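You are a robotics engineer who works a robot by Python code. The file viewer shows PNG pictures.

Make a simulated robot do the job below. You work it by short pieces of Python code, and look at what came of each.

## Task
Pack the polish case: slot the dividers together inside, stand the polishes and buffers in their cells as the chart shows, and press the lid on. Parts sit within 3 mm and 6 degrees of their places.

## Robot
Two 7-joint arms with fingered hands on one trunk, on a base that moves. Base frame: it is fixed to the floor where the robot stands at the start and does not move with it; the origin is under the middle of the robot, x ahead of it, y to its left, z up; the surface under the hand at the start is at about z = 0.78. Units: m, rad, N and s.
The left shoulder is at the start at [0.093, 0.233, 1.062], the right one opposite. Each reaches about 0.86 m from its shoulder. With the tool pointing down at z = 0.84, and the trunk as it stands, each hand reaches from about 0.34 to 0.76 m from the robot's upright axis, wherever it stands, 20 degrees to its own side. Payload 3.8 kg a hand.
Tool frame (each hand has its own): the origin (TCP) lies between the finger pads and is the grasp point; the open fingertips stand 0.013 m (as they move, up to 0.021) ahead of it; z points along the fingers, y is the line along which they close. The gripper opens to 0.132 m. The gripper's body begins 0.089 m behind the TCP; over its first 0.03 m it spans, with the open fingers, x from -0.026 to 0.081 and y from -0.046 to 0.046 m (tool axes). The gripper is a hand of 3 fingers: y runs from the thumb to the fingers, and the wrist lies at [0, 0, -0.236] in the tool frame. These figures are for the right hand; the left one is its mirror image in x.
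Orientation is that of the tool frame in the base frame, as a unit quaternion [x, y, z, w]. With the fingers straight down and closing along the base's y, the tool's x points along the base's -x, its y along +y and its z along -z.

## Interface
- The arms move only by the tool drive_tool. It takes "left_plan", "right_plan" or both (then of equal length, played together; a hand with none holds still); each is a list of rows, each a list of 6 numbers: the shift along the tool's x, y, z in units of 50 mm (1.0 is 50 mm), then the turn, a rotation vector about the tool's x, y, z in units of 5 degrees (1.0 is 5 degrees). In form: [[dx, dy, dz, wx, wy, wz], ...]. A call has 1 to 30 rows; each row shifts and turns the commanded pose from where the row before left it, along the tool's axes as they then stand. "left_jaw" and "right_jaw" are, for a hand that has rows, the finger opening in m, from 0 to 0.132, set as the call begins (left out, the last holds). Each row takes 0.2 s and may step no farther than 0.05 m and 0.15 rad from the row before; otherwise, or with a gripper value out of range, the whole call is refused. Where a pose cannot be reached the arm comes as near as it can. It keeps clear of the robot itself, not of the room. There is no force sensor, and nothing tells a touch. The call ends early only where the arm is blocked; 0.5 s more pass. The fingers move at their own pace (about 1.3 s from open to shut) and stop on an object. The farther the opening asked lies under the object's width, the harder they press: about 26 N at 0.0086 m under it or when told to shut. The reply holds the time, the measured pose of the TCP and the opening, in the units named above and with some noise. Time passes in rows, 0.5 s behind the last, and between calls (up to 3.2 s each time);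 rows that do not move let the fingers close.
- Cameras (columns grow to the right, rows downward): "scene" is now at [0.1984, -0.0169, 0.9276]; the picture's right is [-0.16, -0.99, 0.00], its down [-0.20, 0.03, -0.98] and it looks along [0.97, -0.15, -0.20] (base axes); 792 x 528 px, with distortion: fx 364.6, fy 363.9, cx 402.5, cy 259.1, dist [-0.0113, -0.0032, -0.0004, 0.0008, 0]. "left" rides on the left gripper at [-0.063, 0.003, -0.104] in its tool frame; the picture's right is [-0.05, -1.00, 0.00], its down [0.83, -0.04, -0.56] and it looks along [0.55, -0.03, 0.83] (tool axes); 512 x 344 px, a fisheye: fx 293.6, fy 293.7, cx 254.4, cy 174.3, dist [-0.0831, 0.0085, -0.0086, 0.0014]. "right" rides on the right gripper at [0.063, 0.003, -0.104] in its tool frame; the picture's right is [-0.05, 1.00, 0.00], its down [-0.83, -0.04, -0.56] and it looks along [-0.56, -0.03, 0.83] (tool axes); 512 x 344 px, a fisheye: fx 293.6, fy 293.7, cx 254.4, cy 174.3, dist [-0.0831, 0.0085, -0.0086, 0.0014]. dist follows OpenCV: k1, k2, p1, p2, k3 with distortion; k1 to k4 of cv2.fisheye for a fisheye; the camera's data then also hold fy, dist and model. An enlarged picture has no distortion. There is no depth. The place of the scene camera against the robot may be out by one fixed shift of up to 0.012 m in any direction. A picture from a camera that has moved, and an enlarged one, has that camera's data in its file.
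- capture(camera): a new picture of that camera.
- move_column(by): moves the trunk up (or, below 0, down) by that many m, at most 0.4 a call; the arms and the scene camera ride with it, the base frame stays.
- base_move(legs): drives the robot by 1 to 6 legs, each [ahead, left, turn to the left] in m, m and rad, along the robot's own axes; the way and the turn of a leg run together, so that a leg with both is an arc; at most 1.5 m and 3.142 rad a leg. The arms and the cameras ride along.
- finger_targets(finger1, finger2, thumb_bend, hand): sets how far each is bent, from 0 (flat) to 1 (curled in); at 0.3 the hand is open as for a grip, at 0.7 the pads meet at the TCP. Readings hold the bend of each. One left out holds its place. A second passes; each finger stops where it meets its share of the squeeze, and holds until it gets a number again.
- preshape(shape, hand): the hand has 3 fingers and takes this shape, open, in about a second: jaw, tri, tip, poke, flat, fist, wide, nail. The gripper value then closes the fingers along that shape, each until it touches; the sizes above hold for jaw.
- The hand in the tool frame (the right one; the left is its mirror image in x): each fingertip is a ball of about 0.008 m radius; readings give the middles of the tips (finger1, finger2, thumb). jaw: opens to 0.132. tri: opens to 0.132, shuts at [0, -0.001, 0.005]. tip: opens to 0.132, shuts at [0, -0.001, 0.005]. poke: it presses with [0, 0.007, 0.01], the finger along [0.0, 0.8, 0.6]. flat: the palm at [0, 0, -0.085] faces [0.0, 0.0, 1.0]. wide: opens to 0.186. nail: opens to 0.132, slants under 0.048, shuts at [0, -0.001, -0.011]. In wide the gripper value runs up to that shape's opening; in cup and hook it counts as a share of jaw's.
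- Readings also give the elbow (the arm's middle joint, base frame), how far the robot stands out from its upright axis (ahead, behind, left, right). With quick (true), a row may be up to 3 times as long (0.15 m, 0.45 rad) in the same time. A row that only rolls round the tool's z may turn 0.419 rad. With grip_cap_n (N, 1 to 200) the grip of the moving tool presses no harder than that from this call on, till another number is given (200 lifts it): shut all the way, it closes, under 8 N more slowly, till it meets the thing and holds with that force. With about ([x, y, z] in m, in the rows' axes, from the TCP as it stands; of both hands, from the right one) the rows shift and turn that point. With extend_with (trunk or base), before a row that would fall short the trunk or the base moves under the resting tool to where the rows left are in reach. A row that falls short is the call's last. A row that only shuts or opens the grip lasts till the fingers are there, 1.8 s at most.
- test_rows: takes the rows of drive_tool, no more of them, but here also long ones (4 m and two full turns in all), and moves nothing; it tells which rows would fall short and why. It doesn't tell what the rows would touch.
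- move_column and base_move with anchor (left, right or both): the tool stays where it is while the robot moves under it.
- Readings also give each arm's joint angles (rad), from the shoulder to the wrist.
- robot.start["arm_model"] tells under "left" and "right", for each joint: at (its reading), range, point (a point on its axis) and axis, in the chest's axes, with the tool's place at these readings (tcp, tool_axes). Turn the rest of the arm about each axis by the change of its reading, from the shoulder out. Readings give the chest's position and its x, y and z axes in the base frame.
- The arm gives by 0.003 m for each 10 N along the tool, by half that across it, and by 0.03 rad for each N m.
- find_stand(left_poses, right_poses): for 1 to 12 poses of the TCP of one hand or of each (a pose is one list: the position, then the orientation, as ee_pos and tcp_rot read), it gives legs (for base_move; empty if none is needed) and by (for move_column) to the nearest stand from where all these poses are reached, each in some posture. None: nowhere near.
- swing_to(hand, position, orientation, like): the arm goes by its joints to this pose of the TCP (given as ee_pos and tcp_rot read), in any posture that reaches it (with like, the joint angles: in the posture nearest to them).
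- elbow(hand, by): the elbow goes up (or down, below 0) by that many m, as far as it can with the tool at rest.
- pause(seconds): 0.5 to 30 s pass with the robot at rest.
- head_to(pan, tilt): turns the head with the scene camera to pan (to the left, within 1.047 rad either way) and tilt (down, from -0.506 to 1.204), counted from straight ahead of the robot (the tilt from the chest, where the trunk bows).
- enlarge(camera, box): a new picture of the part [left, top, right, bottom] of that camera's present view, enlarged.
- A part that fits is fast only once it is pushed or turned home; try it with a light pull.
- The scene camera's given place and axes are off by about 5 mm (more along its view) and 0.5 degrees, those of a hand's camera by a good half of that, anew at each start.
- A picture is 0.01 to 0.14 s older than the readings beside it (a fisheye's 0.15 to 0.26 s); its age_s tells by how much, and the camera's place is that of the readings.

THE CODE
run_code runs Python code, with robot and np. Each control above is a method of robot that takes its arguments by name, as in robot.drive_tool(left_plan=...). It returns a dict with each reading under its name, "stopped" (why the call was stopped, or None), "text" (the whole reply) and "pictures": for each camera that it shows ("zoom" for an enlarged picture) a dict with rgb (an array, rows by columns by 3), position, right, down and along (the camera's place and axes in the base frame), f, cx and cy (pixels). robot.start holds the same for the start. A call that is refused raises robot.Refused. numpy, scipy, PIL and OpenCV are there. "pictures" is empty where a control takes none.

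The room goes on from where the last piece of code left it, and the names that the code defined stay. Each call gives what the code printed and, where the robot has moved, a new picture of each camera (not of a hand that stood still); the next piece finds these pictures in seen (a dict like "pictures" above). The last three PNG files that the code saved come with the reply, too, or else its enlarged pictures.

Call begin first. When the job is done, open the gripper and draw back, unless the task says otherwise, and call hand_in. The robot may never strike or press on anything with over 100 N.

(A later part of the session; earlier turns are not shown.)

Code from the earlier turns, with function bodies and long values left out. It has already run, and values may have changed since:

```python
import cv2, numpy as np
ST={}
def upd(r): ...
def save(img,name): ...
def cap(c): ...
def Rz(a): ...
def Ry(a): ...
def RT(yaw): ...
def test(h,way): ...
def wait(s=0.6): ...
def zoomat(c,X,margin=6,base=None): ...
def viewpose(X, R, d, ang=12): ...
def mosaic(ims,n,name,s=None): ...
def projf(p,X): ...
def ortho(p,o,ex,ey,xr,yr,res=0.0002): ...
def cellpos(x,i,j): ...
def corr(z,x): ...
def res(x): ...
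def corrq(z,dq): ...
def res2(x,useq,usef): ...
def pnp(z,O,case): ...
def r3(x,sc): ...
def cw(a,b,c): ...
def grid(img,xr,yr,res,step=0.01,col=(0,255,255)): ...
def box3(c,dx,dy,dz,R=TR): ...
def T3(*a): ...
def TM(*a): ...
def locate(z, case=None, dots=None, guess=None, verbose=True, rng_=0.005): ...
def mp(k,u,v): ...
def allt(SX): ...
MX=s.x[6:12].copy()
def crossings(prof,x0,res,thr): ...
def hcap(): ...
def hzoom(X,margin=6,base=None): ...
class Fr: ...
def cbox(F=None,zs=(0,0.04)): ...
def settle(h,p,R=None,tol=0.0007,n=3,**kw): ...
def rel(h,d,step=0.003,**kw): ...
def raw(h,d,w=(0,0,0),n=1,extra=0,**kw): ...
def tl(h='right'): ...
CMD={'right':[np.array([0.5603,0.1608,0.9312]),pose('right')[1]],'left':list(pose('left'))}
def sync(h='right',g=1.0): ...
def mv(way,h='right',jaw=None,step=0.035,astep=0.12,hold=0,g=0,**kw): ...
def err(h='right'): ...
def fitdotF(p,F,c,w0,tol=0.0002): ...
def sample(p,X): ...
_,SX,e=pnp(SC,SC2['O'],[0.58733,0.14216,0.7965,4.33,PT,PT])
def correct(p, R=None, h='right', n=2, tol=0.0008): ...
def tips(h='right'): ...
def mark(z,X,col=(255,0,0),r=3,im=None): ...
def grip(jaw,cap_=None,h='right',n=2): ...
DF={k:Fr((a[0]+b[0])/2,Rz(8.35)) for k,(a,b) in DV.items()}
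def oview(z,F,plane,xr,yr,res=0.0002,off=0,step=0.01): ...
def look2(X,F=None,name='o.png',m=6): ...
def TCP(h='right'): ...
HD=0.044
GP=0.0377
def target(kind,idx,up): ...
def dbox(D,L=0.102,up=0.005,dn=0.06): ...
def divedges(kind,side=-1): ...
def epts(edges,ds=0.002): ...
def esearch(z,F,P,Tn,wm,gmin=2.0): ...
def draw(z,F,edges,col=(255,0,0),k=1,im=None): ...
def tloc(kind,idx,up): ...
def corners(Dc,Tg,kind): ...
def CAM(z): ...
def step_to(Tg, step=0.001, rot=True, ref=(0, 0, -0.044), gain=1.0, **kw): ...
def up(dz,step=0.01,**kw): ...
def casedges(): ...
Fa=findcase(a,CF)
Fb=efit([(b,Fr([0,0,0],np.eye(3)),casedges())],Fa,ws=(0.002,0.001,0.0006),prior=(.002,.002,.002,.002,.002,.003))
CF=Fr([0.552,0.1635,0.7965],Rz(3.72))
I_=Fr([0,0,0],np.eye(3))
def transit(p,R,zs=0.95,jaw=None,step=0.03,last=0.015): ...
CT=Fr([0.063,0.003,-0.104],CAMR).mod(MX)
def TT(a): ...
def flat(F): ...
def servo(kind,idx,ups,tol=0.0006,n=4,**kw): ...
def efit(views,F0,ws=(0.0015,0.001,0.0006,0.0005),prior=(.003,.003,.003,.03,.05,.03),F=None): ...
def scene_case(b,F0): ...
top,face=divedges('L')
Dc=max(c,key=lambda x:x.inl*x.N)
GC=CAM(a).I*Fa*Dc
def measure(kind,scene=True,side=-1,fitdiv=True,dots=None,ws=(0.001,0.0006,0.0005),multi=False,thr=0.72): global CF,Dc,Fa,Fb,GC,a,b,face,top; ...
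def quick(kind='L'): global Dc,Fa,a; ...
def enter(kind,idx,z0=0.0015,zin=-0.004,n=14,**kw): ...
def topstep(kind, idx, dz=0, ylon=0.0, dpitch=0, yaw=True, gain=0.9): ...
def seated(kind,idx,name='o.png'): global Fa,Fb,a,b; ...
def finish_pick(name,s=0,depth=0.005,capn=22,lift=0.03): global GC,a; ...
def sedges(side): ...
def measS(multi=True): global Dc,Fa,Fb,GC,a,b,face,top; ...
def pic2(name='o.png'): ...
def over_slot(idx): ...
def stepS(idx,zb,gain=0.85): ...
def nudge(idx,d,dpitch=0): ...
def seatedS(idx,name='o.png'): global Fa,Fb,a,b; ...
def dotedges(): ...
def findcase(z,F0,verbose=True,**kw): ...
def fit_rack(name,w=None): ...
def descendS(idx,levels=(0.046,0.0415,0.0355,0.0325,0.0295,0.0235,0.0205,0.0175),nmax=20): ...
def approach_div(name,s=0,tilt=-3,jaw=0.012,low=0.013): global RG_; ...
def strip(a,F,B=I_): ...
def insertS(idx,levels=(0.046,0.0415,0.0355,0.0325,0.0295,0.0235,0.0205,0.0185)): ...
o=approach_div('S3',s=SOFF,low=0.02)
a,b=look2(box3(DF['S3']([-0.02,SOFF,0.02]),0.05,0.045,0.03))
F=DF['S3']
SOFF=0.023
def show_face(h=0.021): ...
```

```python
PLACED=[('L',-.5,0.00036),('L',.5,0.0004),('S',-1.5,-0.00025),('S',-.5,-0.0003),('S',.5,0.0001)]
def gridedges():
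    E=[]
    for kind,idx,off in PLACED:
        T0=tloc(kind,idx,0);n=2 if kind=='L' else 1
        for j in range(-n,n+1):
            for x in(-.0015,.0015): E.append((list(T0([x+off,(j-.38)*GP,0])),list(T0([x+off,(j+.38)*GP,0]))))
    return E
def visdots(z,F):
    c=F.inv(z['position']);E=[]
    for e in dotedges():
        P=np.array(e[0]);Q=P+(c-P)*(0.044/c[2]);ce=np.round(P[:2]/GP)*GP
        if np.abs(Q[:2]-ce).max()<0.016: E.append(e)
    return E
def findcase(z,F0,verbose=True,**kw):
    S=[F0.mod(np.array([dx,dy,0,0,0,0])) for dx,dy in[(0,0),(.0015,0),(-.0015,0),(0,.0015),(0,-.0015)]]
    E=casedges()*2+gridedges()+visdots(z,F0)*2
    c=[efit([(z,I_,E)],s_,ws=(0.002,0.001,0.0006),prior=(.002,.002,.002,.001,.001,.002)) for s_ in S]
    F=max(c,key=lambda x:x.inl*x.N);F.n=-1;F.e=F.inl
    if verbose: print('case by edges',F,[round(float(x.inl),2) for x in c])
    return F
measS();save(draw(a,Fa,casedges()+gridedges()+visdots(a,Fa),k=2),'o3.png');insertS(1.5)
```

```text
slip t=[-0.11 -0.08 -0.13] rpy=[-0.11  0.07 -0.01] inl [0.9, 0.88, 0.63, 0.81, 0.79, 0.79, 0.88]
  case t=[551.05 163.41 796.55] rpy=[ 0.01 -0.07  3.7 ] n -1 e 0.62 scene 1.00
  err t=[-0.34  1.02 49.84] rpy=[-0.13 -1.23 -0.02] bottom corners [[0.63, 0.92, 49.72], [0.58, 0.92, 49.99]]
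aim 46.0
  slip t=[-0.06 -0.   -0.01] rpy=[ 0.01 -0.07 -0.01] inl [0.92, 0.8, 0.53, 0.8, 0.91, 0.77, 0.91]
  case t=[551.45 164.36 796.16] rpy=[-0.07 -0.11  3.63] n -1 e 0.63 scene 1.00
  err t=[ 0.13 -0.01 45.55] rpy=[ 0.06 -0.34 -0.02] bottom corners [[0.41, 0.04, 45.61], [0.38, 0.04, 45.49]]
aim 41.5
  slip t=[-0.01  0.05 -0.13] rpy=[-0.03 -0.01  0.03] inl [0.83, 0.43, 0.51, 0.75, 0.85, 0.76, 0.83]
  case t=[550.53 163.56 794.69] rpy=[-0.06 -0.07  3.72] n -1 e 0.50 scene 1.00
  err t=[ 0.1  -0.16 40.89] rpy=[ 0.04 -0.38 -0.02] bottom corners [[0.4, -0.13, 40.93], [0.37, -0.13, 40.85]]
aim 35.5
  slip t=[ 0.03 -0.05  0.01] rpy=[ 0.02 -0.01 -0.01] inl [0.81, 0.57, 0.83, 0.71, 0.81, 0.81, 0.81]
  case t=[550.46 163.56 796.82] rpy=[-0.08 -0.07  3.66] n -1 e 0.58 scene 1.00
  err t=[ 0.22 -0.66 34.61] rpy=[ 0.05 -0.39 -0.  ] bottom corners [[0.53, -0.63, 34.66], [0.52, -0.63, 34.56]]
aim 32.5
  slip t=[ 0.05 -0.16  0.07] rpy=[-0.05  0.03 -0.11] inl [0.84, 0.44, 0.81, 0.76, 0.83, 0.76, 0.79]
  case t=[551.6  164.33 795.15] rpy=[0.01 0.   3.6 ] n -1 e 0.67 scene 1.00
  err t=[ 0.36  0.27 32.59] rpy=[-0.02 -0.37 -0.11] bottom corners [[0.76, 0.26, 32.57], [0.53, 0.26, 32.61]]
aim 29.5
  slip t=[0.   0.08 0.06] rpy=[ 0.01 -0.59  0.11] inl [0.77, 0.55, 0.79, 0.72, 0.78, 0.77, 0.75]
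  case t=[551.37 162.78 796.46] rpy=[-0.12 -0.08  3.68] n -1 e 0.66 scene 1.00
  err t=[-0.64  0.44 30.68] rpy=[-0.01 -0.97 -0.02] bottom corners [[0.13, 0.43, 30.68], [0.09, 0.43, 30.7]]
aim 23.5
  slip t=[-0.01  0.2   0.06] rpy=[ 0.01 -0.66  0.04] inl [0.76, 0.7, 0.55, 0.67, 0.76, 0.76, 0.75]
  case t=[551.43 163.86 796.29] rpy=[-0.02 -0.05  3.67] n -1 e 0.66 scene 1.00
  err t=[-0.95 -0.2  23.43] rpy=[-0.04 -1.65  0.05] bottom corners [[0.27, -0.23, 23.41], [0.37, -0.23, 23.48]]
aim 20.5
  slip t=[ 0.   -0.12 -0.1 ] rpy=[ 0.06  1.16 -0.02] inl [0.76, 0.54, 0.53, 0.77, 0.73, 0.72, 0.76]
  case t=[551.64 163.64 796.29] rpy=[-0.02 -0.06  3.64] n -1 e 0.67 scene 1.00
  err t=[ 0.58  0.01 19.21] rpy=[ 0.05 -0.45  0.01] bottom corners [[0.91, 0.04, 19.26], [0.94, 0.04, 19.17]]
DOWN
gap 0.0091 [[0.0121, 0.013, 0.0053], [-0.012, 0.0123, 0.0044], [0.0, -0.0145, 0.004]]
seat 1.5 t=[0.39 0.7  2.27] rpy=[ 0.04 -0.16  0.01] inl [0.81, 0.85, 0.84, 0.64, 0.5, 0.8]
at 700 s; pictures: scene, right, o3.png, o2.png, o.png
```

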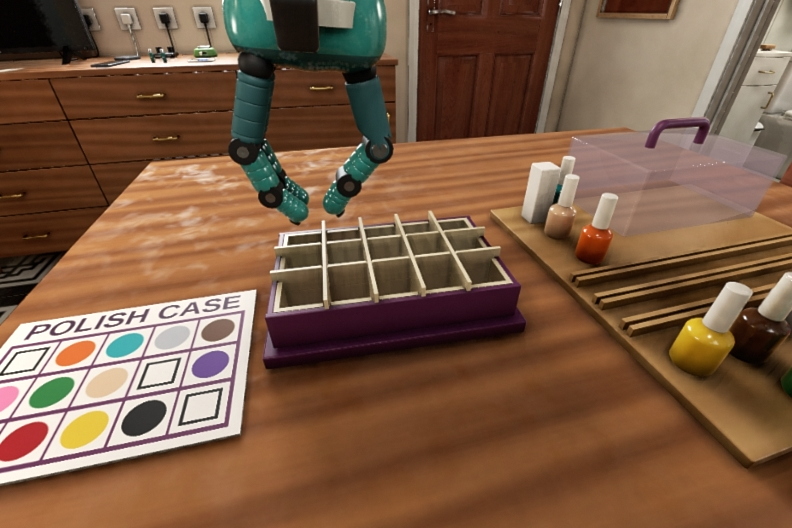

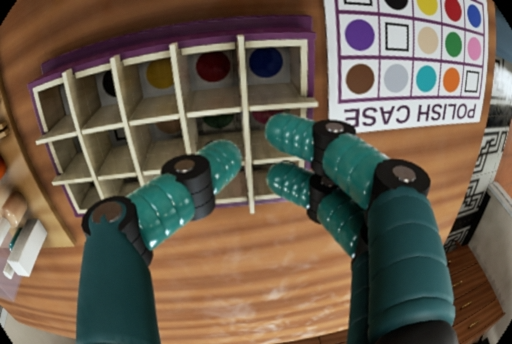

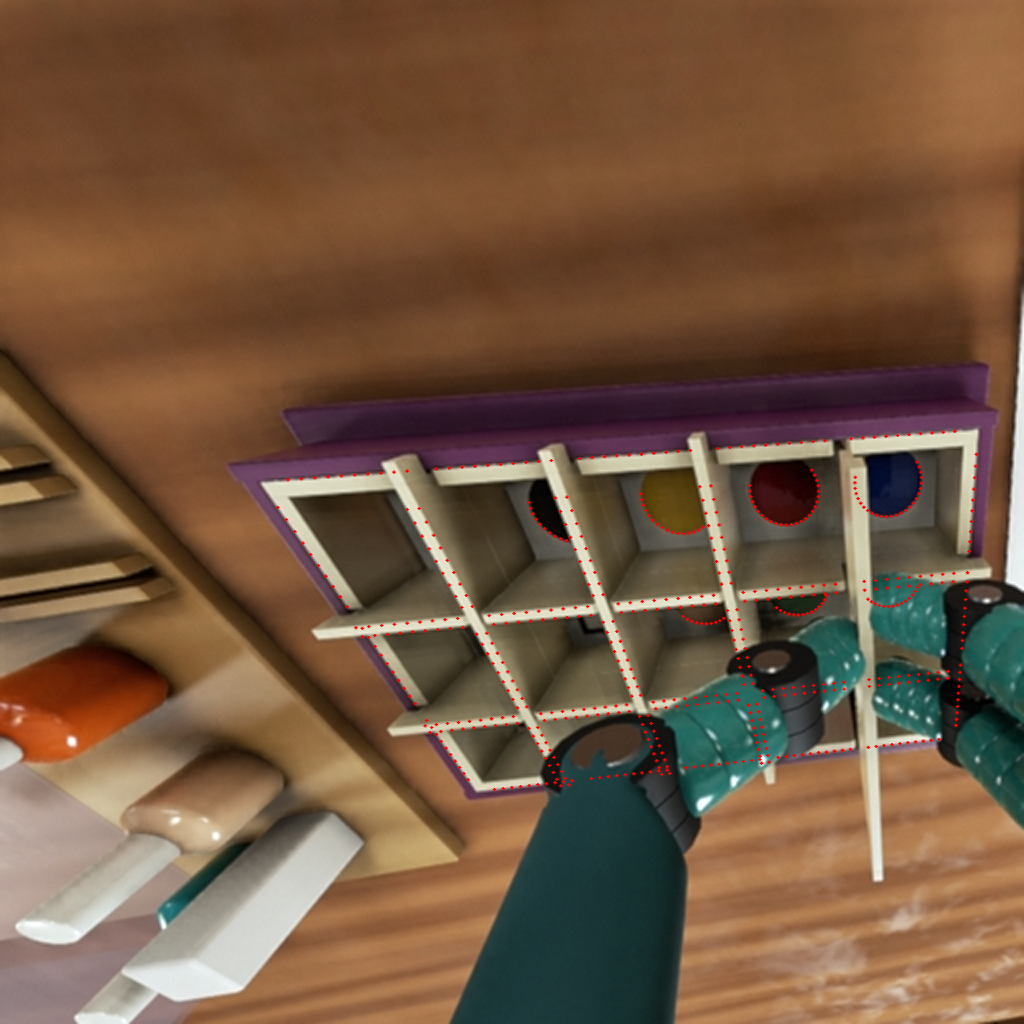

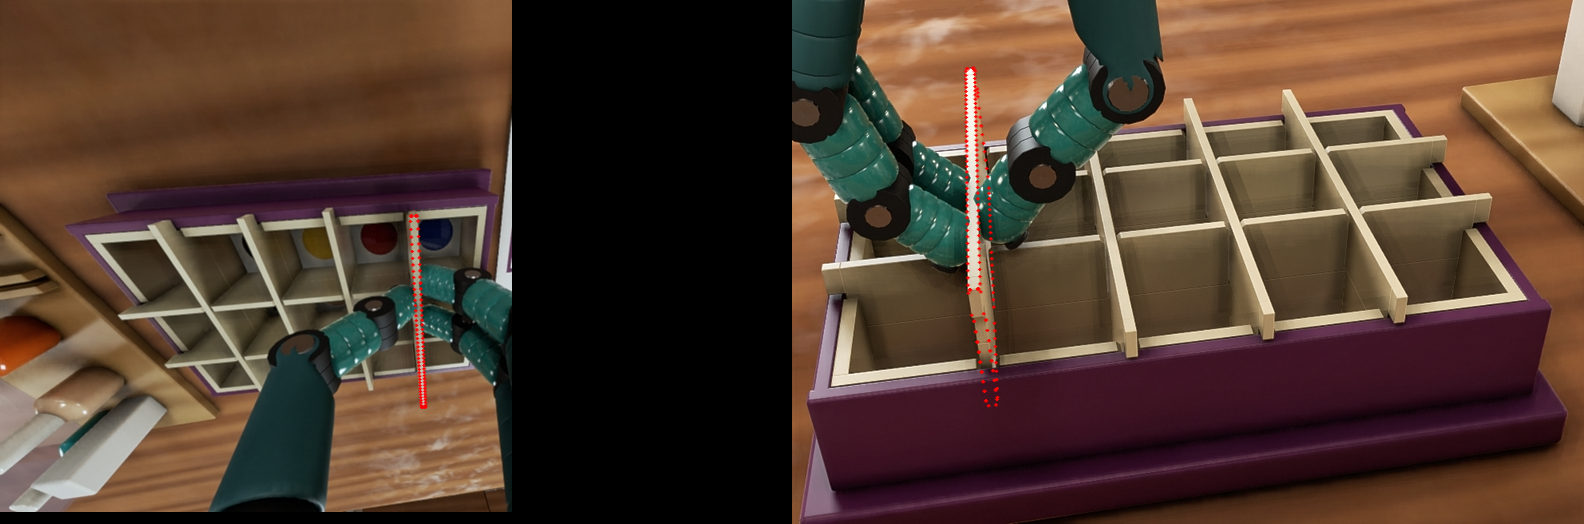

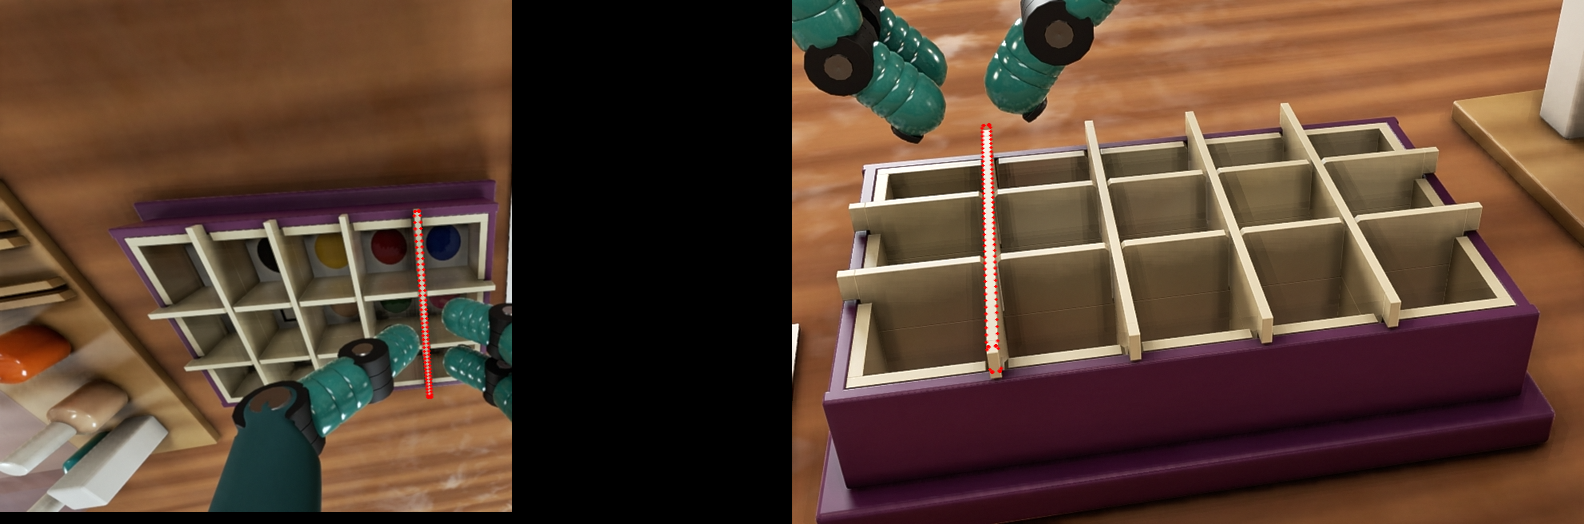

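```python
PLACED.append(('S',1.5,0.0003))
R=RT(3.7)@Ry(18);mv([(viewpose(CF.t,R,0.3),R)],jaw=0.1);wait();sync()
a=hzoom(cbox());Fa=findcase(a,CF)
b=corr(zoomat('scene',CF([[-0.066,0.105,0.02],[-0.066,-0.105,0.02],[-0.02,0.105,0.05],[-0.02,-0.105,0.05]])),SX);Fb=scene_case(b,Fa)
b2=corr(zoomat('scene',CF([[-0.066,0.07,0.025],[-0.066,0.005,0.025],[-0.02,0.07,0.05],[-0.02,0.005,0.05]])),SX)
save(oview(b2,Fb*Fr([-0.0638,0,0.044],np.eye(3)),'face',(-.07,0.0),(-.02,.02),res=0.0001,step=0.005),'o2.png')
save(cv2.resize(a['rgb'],None,fx=2,fy=2,interpolation=cv2.INTER_CUBIC),'o3.png');mosaic([b,b2],2,'o.png')
```

```text
case by edges t=[552.35 163.75 795.78] rpy=[ 0.   -0.2   3.68] [0.79, 0.82, 0.8, 0.82, 0.81]
at 702 s; pictures: scene, right, o2.png, o3.png, o.png
```

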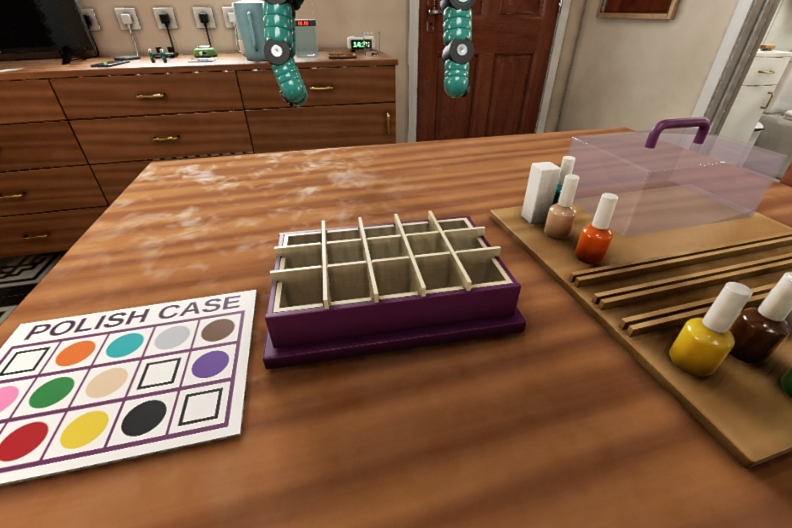

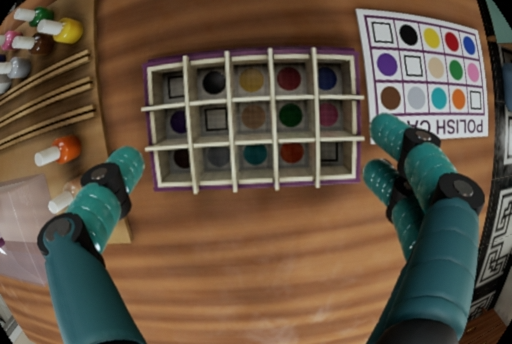

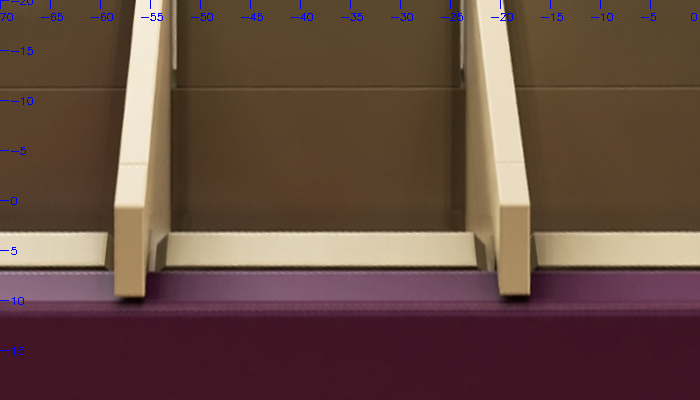

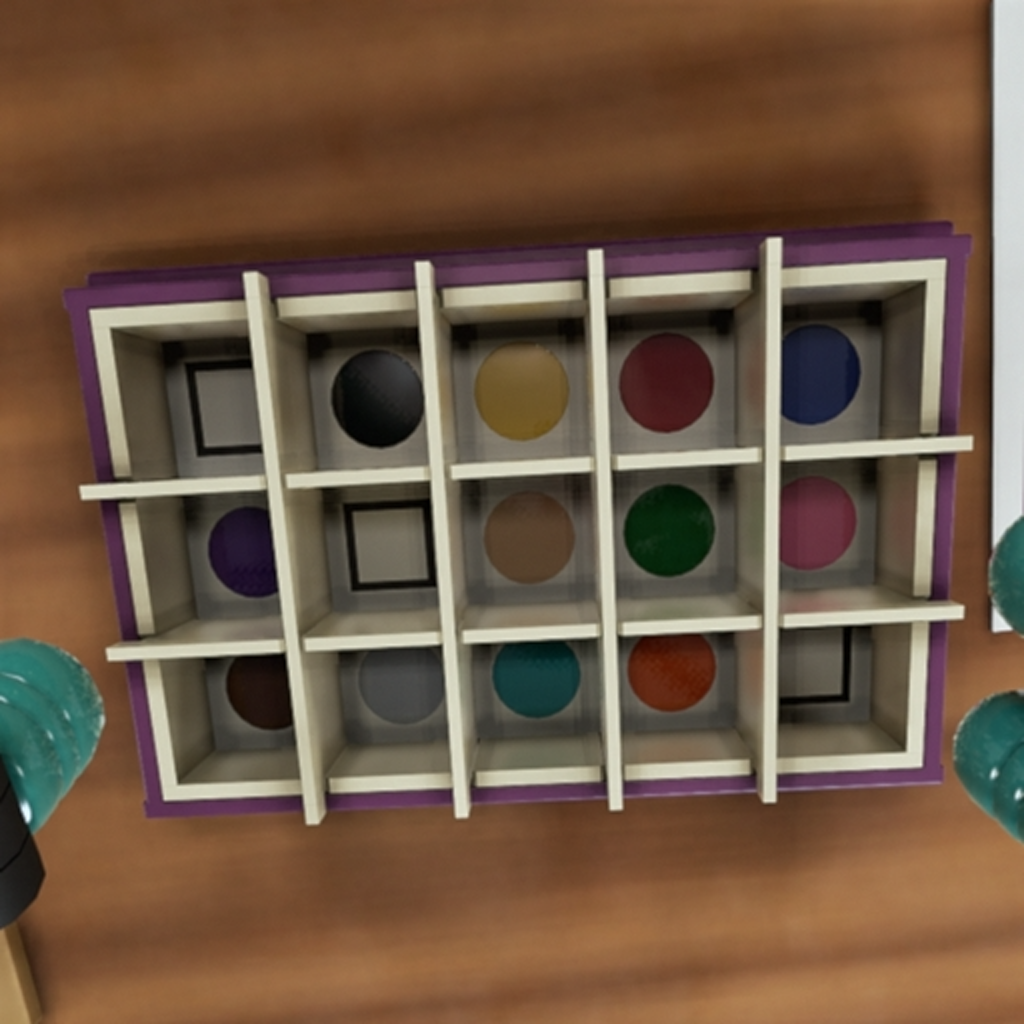

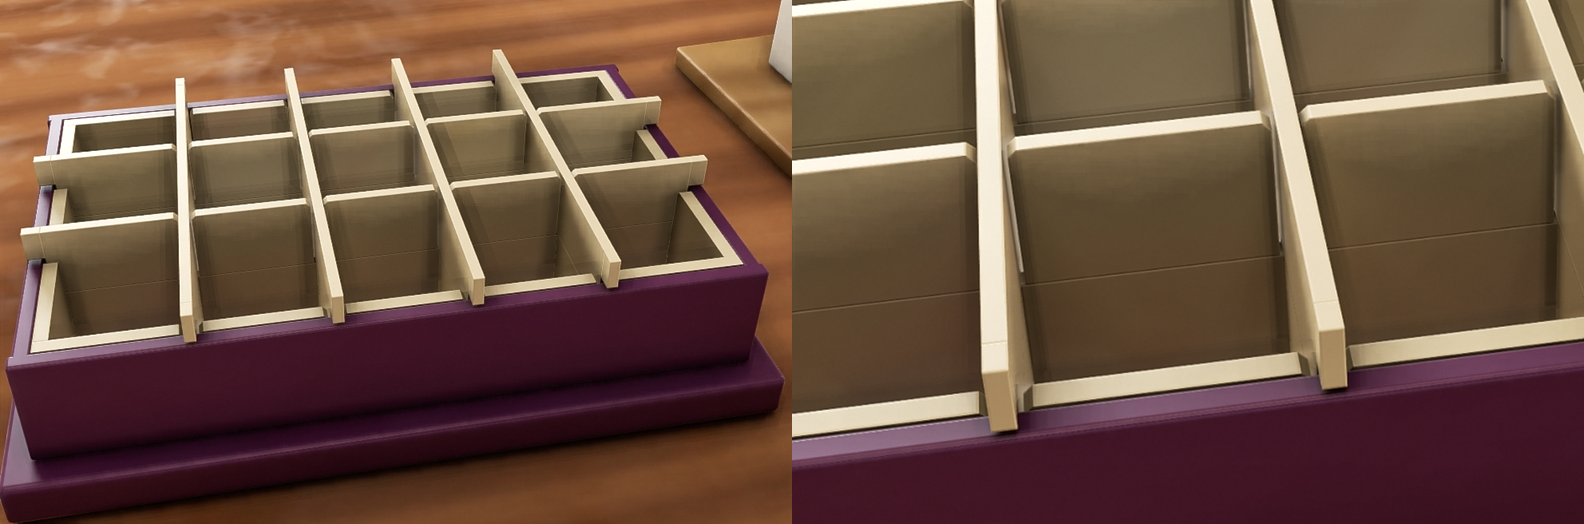

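```python
upd(robot.head_to(pan=-0.12,tilt=0.15))
mv([([0.56,0.17,1.01],RT(-4))]);ims=[]
for g_ in(0.010,0.022,0.034):
    grip(g_,n=4);wait(0.5);T=TT(corr(cap('right'),MX))
    z=corr(zoomat('scene',T([[0,s_*0.07,zz] for s_ in(-1,1) for zz in(-0.07,0.025)])),SX)
    L=ortho(z,T([0.020,0,0]),-T.R[:,1],T.R[:,2],(-.07,0),(-.06,.025),0.0002);Rr=ortho(z,T([0.009,0,0]),-T.R[:,1],T.R[:,2],(0,.07),(-.06,.025),0.0002)
    ims.append(grid(np.hstack([L,Rr]),(-.07,.07),(-.06,.025),0.0002))
mosaic(ims,2,'o.png')
upd(robot.head_to(pan=-0.75,tilt=0.55));wait()
ims=[]
for X in([0.4309,-0.0657,0.8655],[0.5806,-0.0664,0.8655],[0.6763,-0.044,0.8655]):
    X=np.array(X);z=corr(zoomat('scene',box3(X-[0,0,0.04],0.02,0.02,0.045)),SX);v=X-z['position'];v[2]=0;v/=np.linalg.norm(v)
    ims.append(grid(ortho(z,X,np.cross(v,[0,0,1]),[0,0,-1],(-.025,.025),(-.01,.095),0.00015),(-.025,.025),(-.01,.095),0.00015,col=(0,0,255)))
mosaic(ims,3,'o2.png')
```

```text
gap 0.0102 [[0.0116, 0.0132, 0.0045], [-0.0114, 0.0119, 0.0056], [-0.0008, -0.0138, 0.0038]]
gap 0.0228 [[0.0119, 0.0191, 0.0048], [-0.0122, 0.0195, 0.0047], [-0.0015, -0.0198, 0.0043]]
gap 0.0341 [[0.0118, 0.0253, 0.0053], [-0.012, 0.0245, 0.0051], [-0.0005, -0.0256, 0.004]]
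at 713 s; pictures: scene, right, o.png, o2.png
```

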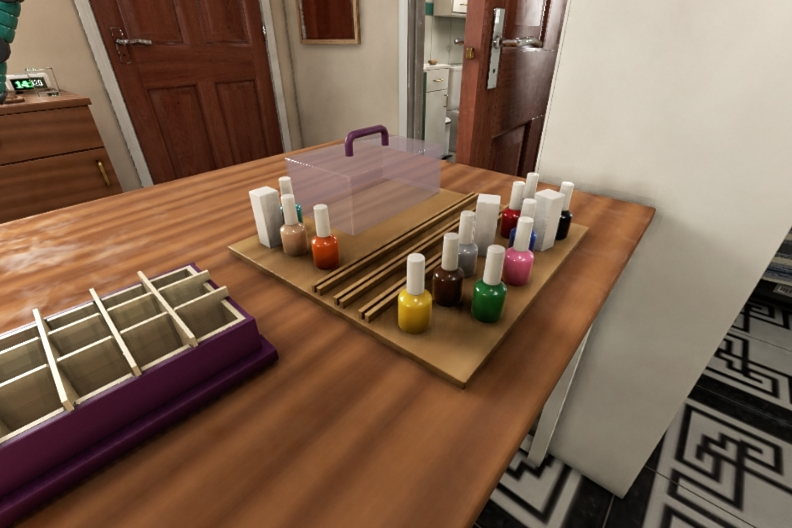

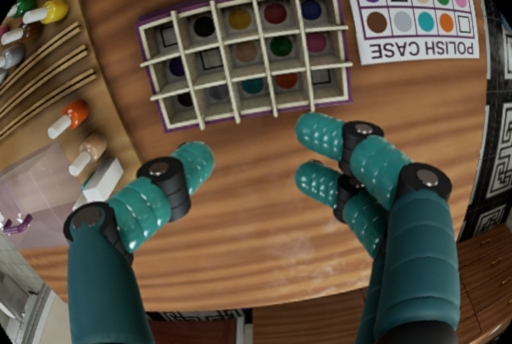

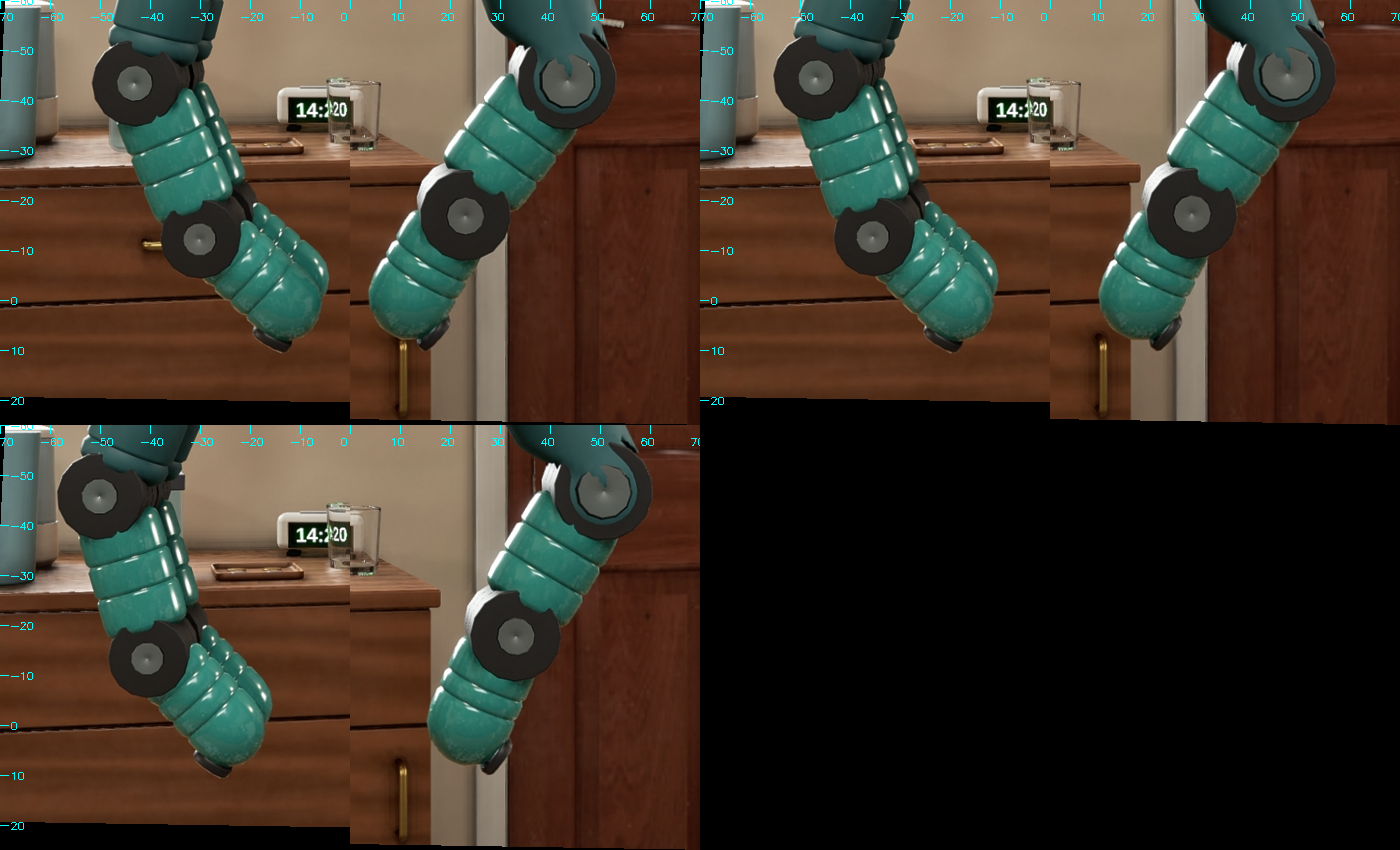

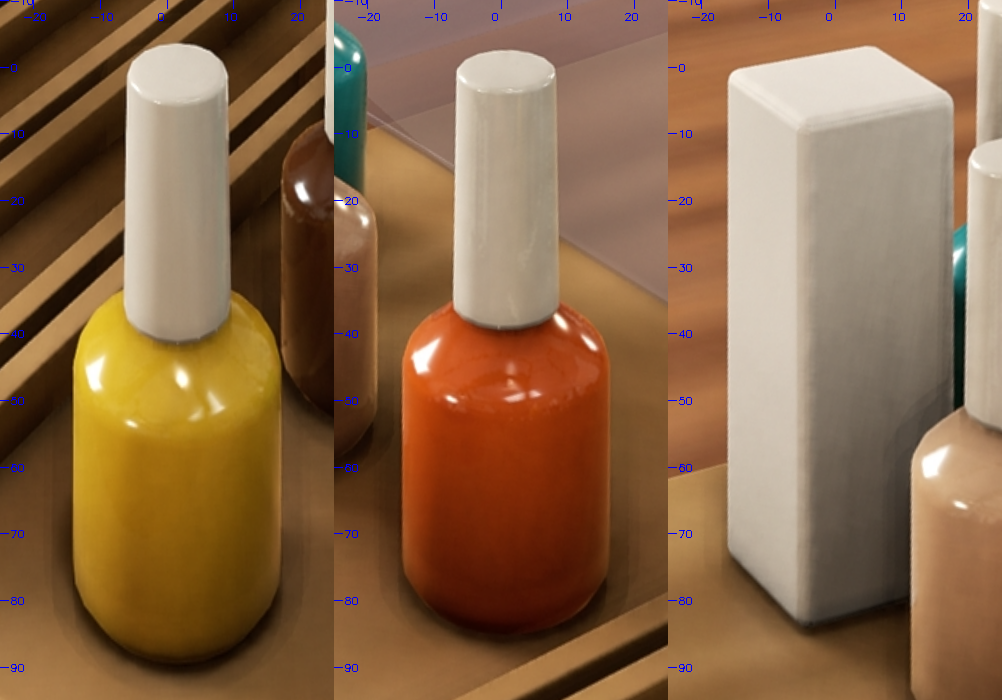

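```python
def handspheres(gap):
    t=gap/2+0.008;u=(gap-0.010)/0.024;S=[];Rr=[]
    def link(P,r):
        for A,B in zip(P[:-1],P[1:]):
            for s_ in np.linspace(0,1,9): S.append(np.array(A)*(1-s_)+np.array(B)*s_);Rr.append(r)
    for x in(-.012,.012): link([(x,t,0.005),(x,t+.016-.0008*u,0.005-.0117-.0014*u),(x,t+.029-.0043*u,0.005-.043-.0025*u),(x,0.03,-0.09)],0.0085)
    link([(0,-t,0.004),(0,-t-.011+.0017*u,0.004-.0167-.001*u),(0,-t-.0315+.0044*u,0.004-.044-.0026*u),(0,-0.03,-0.09)],0.0092)
    return np.array(S),np.array(Rr)
def dist_obj(P,o):
    # o: kind,x,y,top,yaw
    d=P[:,:2]-[o[1],o[2]];dz=P[:,2]-o[3]
    def comb(h,v): return np.where((h<0)&(v<0),np.maximum(h,v),np.hypot(np.maximum(h,0),np.maximum(v,0)))
    if o[0]=='bot':
        r=np.linalg.norm(d,axis=1);return np.minimum(comb(r-0.0078,dz),comb(r-0.0155,dz+0.038))
    hx,hy=(0.0128,0.0128) if o[0]=='buf' else (0.069,0.107)
    q=np.abs(d@Rz(o[4])[:2,:2])-[hx,hy];h=np.where((q<0).all(1),q.max(1),np.linalg.norm(np.maximum(q,0),axis=1));return comb(h,dz)
TRAY={'teal':('bot',.6948,-.0831,.865,0),'beige':('bot',.6345,-.0547,.865,0),'orange':('bot',.5806,-.0664,.865,0),'yellow':('bot',.4309,-.0657,.865,0),'brown':('bot',.4356,-.118,.865,0),'green':('bot',.3924,-.1278,.865,0),'grey':('bot',.4588,-.1704,.865,0),'pink':('bot',.4067,-.2026,.865,0),'blue':('bot',.4302,-.251,.865,0),'red':('bot',.4711,-.2955,.865,0),'purple':('bot',.478,-.3434,.865,0),'black':('bot',.4263,-.3411,.865,0),
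'bfar':('buf',.6763,-.044,.865,8),'bmid':('buf',.4703,-.2288,.865,32),'bright':('buf',.4269,-.2953,.865,82)}
LID=('lid',.699,-.229,.876,7.2)
CELL={'orange':(1,1),'teal':(1,0),'grey':(1,-1),'brown':(1,-2),'pink':(0,2),'green':(0,1),'beige':(0,0),'purple':(0,-2),'blue':(-1,2),'red':(-1,1),'yellow':(-1,0),'black':(-1,-1)}
BC=[(1,2),(0,-1),(-1,-2)]
def clear1(o,yaw,gap,other,depth=0.008):
    S,Rr=handspheres(gap);R=RT(yaw);p=np.array([o[1],o[2],o[3]-depth+0.0047])-R@[0,0.0026 if o[0]=='bot' else 0,0]
    return (dist_obj(p+S@R.T,other)-Rr).min()
def pickyaws(n):
    o=TRAY[n];return [y for y in (np.arange(-150,76,15)+3.7 if o[0]=='bot' else o[4]+90*np.arange(-3,2)) if -160<=y<=85]
PC={n:{y:{m:clear1(TRAY[n],y,0.020 if TRAY[n][0]=='bot' else 0.033,o) for m,o in list(TRAY.items())+[('lid',LID)] if m!=n} for y in pickyaws(n)} for n in TRAY}
def cobj(c): return ('buf' if c in BC else 'bot',c[0]*GP,c[1]*GP,0.0745,0)
ALLC=[(i,j) for i in(-1,0,1) for j in range(-2,3)]
QC={c:{y:{d:clear1(cobj(c),y,0.031 if c in BC else 0.015,cobj(d)) for d in ALLC if d!=c} for y in([0,-90,90,-180] if c in BC else [0,-90,90,-180,-45,45,-135,135])} for c in ALLC}
print({y:{d:round(v*1000,1) for d,v in m.items() if v<0.008} for y,m in QC[(0,0)].items()})
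print({y:{d:round(v*1000,1) for d,v in m.items() if v<0.008} for y,m in QC[(-1,-1)].items()})
print({y:{d:round(v*1000,1) for d,v in m.items() if v<0.008} for y,m in QC[(0,-1)].items()})
for n in TRAY: print(n,{round(y):round(min(m.values())*1000) for y,m in PC[n].items()})
```

```text
{0: {(0, -1): np.float64(-7.3), (0, 1): np.float64(-0.4)}, -90: {(-1, 0): np.float64(-3.1), (0, -1): np.float64(4.4), (1, 0): np.float64(-0.4)}, 90: {(-1, 0): np.float64(-0.4), (0, -1): np.float64(4.4), (1, 0): np.float64(-3.1)}, -180: {(0, -1): np.float64(-7.8), (0, 1): np.float64(-3.1)}, -45: {(0, -1): np.float64(0.0), (0, 1): np.float64(-1.5), (1, 0): np.float64(-1.5)}, 45: {(-1, 0): np.float64(-1.5), (0, -1): np.float64(0.0), (0, 1): np.float64(-1.5)}, -135: {(0, -1): np.float64(-8.2), (1, 0): np.float64(-1.5)}, 135: {(-1, 0): np.float64(-1.5), (0, -1): np.float64(-8.2)}}
{0: {(-1, -2): np.float64(-7.3), (-1, 0): np.float64(-0.4), (0, -1): np.float64(4.4)}, -90: {(-1, -2): np.float64(4.4), (0, -1): np.float64(-7.8)}, 90: {(-1, -2): np.float64(4.4), (0, -1): np.float64(-7.3)}, -180: {(-1, -2): np.float64(-7.8), (-1, 0): np.float64(-3.1), (0, -1): np.float64(4.4)}, -45: {(-1, -2): np.float64(0.0), (-1, 0): np.float64(-1.5), (0, -1): np.float64(-8.2)}, 45: {(-1, -2): np.float64(0.0), (-1, 0): np.float64(-1.5), (0, -1): np.float64(0.0)}, -135: {(-1, -2): np.float64(-8.2), (0, -1): np.float64(-8.2)}, 135: {(-1, -2): np.float64(-8.2), (0, -1): np.float64(0.0)}}
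{0: {(0, -2): np.float64(-7.0), (0, 0): np.float64(-3.8)}, -90: {(-1, -1): np.float64(-7.0), (1, -1): np.float64(-3.8)}, 90: {(-1, -2): np.float64(4.4), (-1, -1): np.float64(-3.8), (1, -1): np.float64(-7.0)}, -180: {(-1, -2): np.float64(4.4), (0, -2): np.float64(-3.8), (0, 0): np.float64(-7.0)}}
teal {-146: -6, -131: -4, -116: 1, -101: 8, -86: 16, -71: 10, -56: 6, -41: 1, -26: -4, -11: -8, 4: -7, 19: -5, 34: -8, 49: -8, 64: -5, 79: -1}
beige {-146: 3, -131: -3, -116: -7, -101: -7, -86: -6, -71: -7, -56: -7, -41: -7, -26: -4, -11: 2, 4: 8, 19: 13, 34: 14, 49: 8, 64: 2, 79: -3}
orange {-146: 23, -131: 16, -116: 10, -101: 6, -86: 8, -71: 9, -56: 6, -41: 9, -26: 15, -11: 22, 4: 27, 19: 28, 34: 26, 49: 28, 64: 21, 79: 15}
yellow {-146: 4, -131: 9, -116: 17, -101: 22, -86: 27, -71: 32, -56: 29, -41: 22, -26: 16, -11: 10, 4: 8, 19: 9, 34: 14, 49: 21, 64: 28, 79: 33}
brown {-146: 10, -131: 8, -116: 12, -101: 6, -86: 1, -71: 1, -56: 5, -41: 11, -26: 5, -11: 4, 4: 8, 19: 4, 34: 4, 49: 8, 64: 1, 79: -3}
green {-146: 13, -131: 8, -116: 1, -101: -3, -86: -1, -71: 0, -56: -3, -41: 0, -26: 6, -11: 12, 4: 17, 19: 21, 34: 25, 49: 19, 64: 12, 79: 6}
grey {-146: 4, -131: 3, -116: 10, -101: 16, -86: 21, -71: 16, -56: 15, -41: 18, -26: 17, -11: 10, 4: 8, 19: 7, 34: 9, 49: 8, 64: 12, 79: 17}
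pink {-146: 7, -131: 5, -116: 8, -101: 10, -86: 11, -71: 12, -56: 15, -41: 12, -26: 13, -11: 18, 4: 13, 19: 9, 34: 9, 49: 13, 64: 13, 79: 15}
blue {-146: -5, -131: -2, -116: 0, -101: -4, -86: -6, -71: -5, -56: -4, -41: -6, -26: -5, -11: -4, 4: -3, 19: -1, 34: 3, 49: 5, 64: 8, 79: 5}
red {-146: 0, -131: 3, -116: -3, -101: -4, -86: -4, -71: -2, -56: 2, -41: 8, -26: 10, -11: 8, 4: 4, 19: 4, 34: -2, 49: -7, 64: -7, 79: -6}
purple {-146: 10, -131: 14, -116: 12, -101: 8, -86: 7, -71: 11, -56: 15, -41: 9, -26: 2, -11: 0, 4: 3, 19: 1, 34: 0, 49: 5, 64: 3, 79: 5}
black {-146: 4, -131: 7, -116: 3, -101: 5, -86: 6, -71: 3, -56: -1, -41: -6, -26: -6, -11: -5, 4: -6, 19: -6, 34: -5, 49: -2, 64: 5, 79: 8}
bfar {-82: -2, 8: 1}
bmid {-148: 13, -58: -1, 32: 3}
bright {-98: -6, -8: -4, 82: -1}
at 713 s; pictures: none, as the robot has not moved
```

```python
QC={c:{y:{d:clear1(cobj(c),y,0.031 if c in BC else 0.014,cobj(d),depth=0.005) for d in ALLC if d!=c} for y in([0,-90,90,-180] if c in BC else [0,-90,90,-180,-45,45,-135,135])} for c in ALLC}
print({y:{d:round(float(v*1000),1) for d,v in m.items() if v<0.008} for y,m in QC[(-1,-1)].items()})
import random
def bestpick(n,left):
    v={y:min([m['lid']]+[m[k] for k in left if k!=n]) for y,m in PC[n].items()}
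    y=max(v,key=lambda y:min(v[y],0.010)-1e-5*abs(y+40));return y,v[y]
def bestplace(c,done):
    v={y:min([0.02]+[m[d] for d in done]) for y,m in QC[c].items()}
    pen={0:0,-90:0.0002,90:0.0015,-180:0.003,-45:0.0005,45:0.0005,-135:0.001,135:0.01}
    y=max(v,key=lambda y:min(v[y],0.006)-pen[y]);return y,v[y],pen[y]
def evalplan(order):
    left=set(TRAY);done=[];cost=0;out=[]
    for n,c in order:
        y1,v1=bestpick(n,left);y2,v2,pn=bestplace(c,done);left.remove(n);done.append(c)
        cost+=(max(0,0.009-v1)*1000)**2*0.5+(max(0,0.005-v2)*1000)**2+pn*1000;out.append((n,c,round(float(y1),1),round(float(v1*1000),1),y2,round(float(v2*1000),1)))
    return cost,out
random.seed(1);best=None
for rep in range(6):
    bs=BC[:];random.shuffle(bs);order=list(CELL.items())+list(zip(['bfar','bmid','bright'],bs));random.shuffle(order);cst,_=evalplan(order)
    for it in range(3000):
        o2=order[:]
        if random.random()<0.1:
            ii=[k for k,(n,c) in enumerate(o2) if c in BC];i,j=random.sample(ii,2);o2[i],o2[j]=(o2[i][0],o2[j][1]),(o2[j][0],o2[i][1])
        else: o2.insert(random.randrange(15),o2.pop(random.randrange(15)))
        c2,_=evalplan(o2)
        if c2<cst+(-np.log(random.random()))*4*(1-it/3000)**2: order,cst=o2,c2
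    print(round(cst,1),end=' ')
    if best is None or cst<best[0]: best=(cst,order)
print();PLAN=evalplan(best[1])[1]
for p in PLAN: print(p)
```

```text
{0: {(-1, -2): -5.3, (-1, 0): 1.5, (0, -1): 4.4}, -90: {(-1, -2): 4.4, (0, -1): -5.1}, 90: {(-1, -2): 4.4, (0, -1): -5.3}, -180: {(-1, -2): -5.1, (-1, 0): -1.1, (0, -1): 4.4}, -45: {(-1, -2): 0.9, (-1, 0): -0.7, (0, -1): -6.4}, 45: {(-1, -2): 0.9, (-1, 0): -0.7, (0, -1): 0.9}, -135: {(-1, -2): -6.4, (0, -1): -6.4}, 135: {(-1, -2): -6.4, (0, -1): 0.9}}
52.9 51.5 51.5 42.6 42.6 42.6 
('purple', (0, -2), -56.3, 15.4, 0, 20.0)
('bmid', (-1, -2), -148.0, 12.7, 0, 18.5)
('beige', (0, 0), 18.7, 12.7, 0, 20.0)
('blue', (-1, 2), -71.3, 14.5, 0, 20.0)
('bfar', (0, -1), -82.0, 15.2, -90, 15.7)
('black', (-1, -1), -86.3, 10.1, 45, 0.9)
('yellow', (-1, 0), -41.3, 22.3, 45, 3.4)
('grey', (1, -1), -41.3, 17.5, 0, 4.4)
('red', (-1, 1), -26.3, 14.4, -90, 12.2)
('green', (0, 1), -11.3, 12.2, -45, 10.2)
('pink', (0, 2), -41.3, 38.6, -45, 10.2)
('teal', (1, 0), -56.3, 13.9, -45, 3.4)
('brown', (1, -2), -41.3, 100.9, -135, 3.4)
('bright', (1, 2), -8.0, 177.7, 0, 18.5)
('orange', (1, 1), -41.3, 61.2, 90, 1.5)
at 713 s; pictures: none, as the robot has not moved
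```

```python
HB=0.0750
def ring(r,z,n=36): t=np.linspace(0,2*np.pi,n,endpoint=False);return np.c_[r*np.cos(t),r*np.sin(t),z+0*t]
def sq(h,c,z): return np.array([(a_*x,b_*y,z) for a_ in(-1,1) for b_ in(-1,1) for x,y in((h,c),(c,h))])
PIECES={'bot':[(np.vstack([ring(.0069,0),ring(.0074,-.0007),ring(.0079,-.035)]),None),
               (np.vstack([ring(.0079,-.035),ring(.0125,-.0385),ring(.0148,-.042),ring(.0155,-.045),ring(.0155,-.0735),ring(.0143,-HB)]),-0.0449)],
        'buf':[(np.vstack([sq(.0119,.0119,0),sq(.01275,.0117,-.001),sq(.01275,.0117,-.0735),sq(.0119,.0119,-.0745)]),None)]}
def spheres_of(kind,F):
    if kind=='bot': zs=list(np.arange(-.005,-.04,-.006))+list(np.arange(-.05,-.068,-.006));r=[0.009 if z>-.045 else 0.017 for z in zs]
    else: zs=list(np.arange(-.008,-.07,-.008));r=[0.017]*len(zs)
    return F([[0,0,z] for z in zs]),np.array(r)
def hand_occ(T,gap=None):
    ft=np.array(ST['right_fingertips']);g=(ft[:2,1].mean()-ft[2,1])-0.016;S,r=handspheres(g);S=S+[0,(ft[:2,1].mean()+ft[2,1])/2,0]
    return np.vstack([T(S),T([[0,0,-0.125],[0,0.015,-0.12],[0,-0.015,-0.12]])]),np.r_[r+0.0012,[0.036]*3]
def cull(z,F,E,occ):
    if not occ or not E: return E
    S=np.vstack([o[0] for o in occ]);r=np.concatenate([o[1] for o in occ]);out=[]
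    sub=[]
    for A,B in E:
        A=np.array(A,float);B=np.array(B,float);n=max(1,int(np.linalg.norm(B-A)/0.004))
        sub+=[(A+(B-A)*(k+.25)/n,A+(B-A)*(k+.75)/n) for k in range(n)]
    M=F(np.array([(A+B)/2 for A,B in sub]))-z['position'];L=np.linalg.norm(M,axis=1);d=M/L[:,None];C=S-z['position']
    t=d@C.T;d2=(C*C).sum(1)[None]-t*t;hit=((d2<r*r)&(t>0.0)&(t<L[:,None]+0.002)).any(1)
    return [e for e,h in zip(sub,hit) if not h]
def outline(z,F,kind):
    E=[];H=[]
    for P,_ in PIECES[kind]:
        uv=projf(z,F(P)).astype(np.float32);h=cv2.convexHull(uv,returnPoints=False)[:,0];H.append((uv,h))
    for k,((P,zmax),(uv,h)) in enumerate(zip(PIECES[kind],H)):
        for i,j in zip(h,np.roll(h,-1)):
            if zmax is not None and max(P[i,2],P[j,2])>zmax: continue
            if kind=='bot' and k==0 and max(P[i,2],P[j,2])<-0.03: continue
            m=(uv[i]+uv[j])/2
            if k==1 and cv2.pointPolygonTest(H[0][0][H[0][1]],(float(m[0]),float(m[1])),False)>0: continue
            if np.linalg.norm(P[i]-P[j])<0.0011 and kind=='buf': continue
            E.append((P[i]*.9+P[j]*.1,P[i]*.1+P[j]*.9))
    return E
def fitobj(kind,views,F0,prior,starts=((0,0),),ws=(0.002,0.001,0.0006)):
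    # views: (picture, base frame, occluders)
    best=None
    for st in starts:
        F=F0.mod(np.r_[st[0],st[1],0,0,0,st[2] if len(st)>2 else 0])
        for w in (ws[:2],ws[1:]):
            V=[(z,B,cull(z,B*F,outline(z,B*F,kind),occ)) for z,B,occ in views];V=[v for v in V if len(v[2])]
            F=efit(V,F0,ws=w,prior=prior,F=F)
        F.V=V
        if best is None or F.inl*F.N>best.inl*best.N: best=F
    return best
LEFT=set(TRAY);INCASE={}
def objF(n): o=TRAY[n];return Fr(o[1:4],Rz(o[4]))
def reach(way):
    t=test('right',way)
    if not t.startswith('every'): raise RuntimeError(t[:300])
def gpose(F,kind,yaw,dz):
    R=RT(yaw);return F.t+[0,0,dz]-R@[0,0.0026 if kind=='bot' else 0,0],R
S5=((0,0),(.002,0),(-.002,0),(0,.002),(0,-.002))
def see_tray(n,starts=S5):
    global a
    kind=TRAY[n][0];F=objF(n);wait(0.7);a=hzoom(box3(F.t-[0,0,0.035],0.022,0.022,0.042))
    occ=[hand_occ(TT(a))]+[spheres_of(TRAY[m][0],objF(m)) for m in LEFT if m!=n]
    F1=fitobj(kind,[(a,I_,occ)],F,(.004,.004,.0006,1e-5,1e-5,1e-5 if kind=='bot' else .08),starts)
    o=TRAY[n];TRAY[n]=(kind,F1.t[0],F1.t[1],o[3],np.degrees(np.arctan2(F1.R[1,0],F1.R[0,0])))
    print(n,'seen',F1,'shift',((F1.t-F.t)*1000).round(1),'inl %.2f N %d'%(F1.inl,F1.N));return F1
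def over_item(n,yaw):
    kind=TRAY[n][0];p,R=gpose(objF(n),kind,yaw,0.045);c=CMD['right']
    reach([([c[0][0],c[0][1],max(c[0][2],0.93)],c[1]),([p[0],p[1],0.93],R),(p-[0,0,0.05],R),([p[0],p[1],0.965],R)])
    transit(p,R,zs=0.93,jaw=0.020 if kind=='bot' else 0.034);wait();correct(p,R,n=1)
    F=see_tray(n);return F
F=over_item('purple',-56.3);save(draw(a,F,F.V[0][2],k=2),'o.png')
```

```text
purple seen t=[ 479.35 -342.45  865.53] rpy=[ 0. -0. -0.] shift [1.3 0.9 0.5] inl 0.95 N 128
at 721 s; pictures: scene, right, o.png
```

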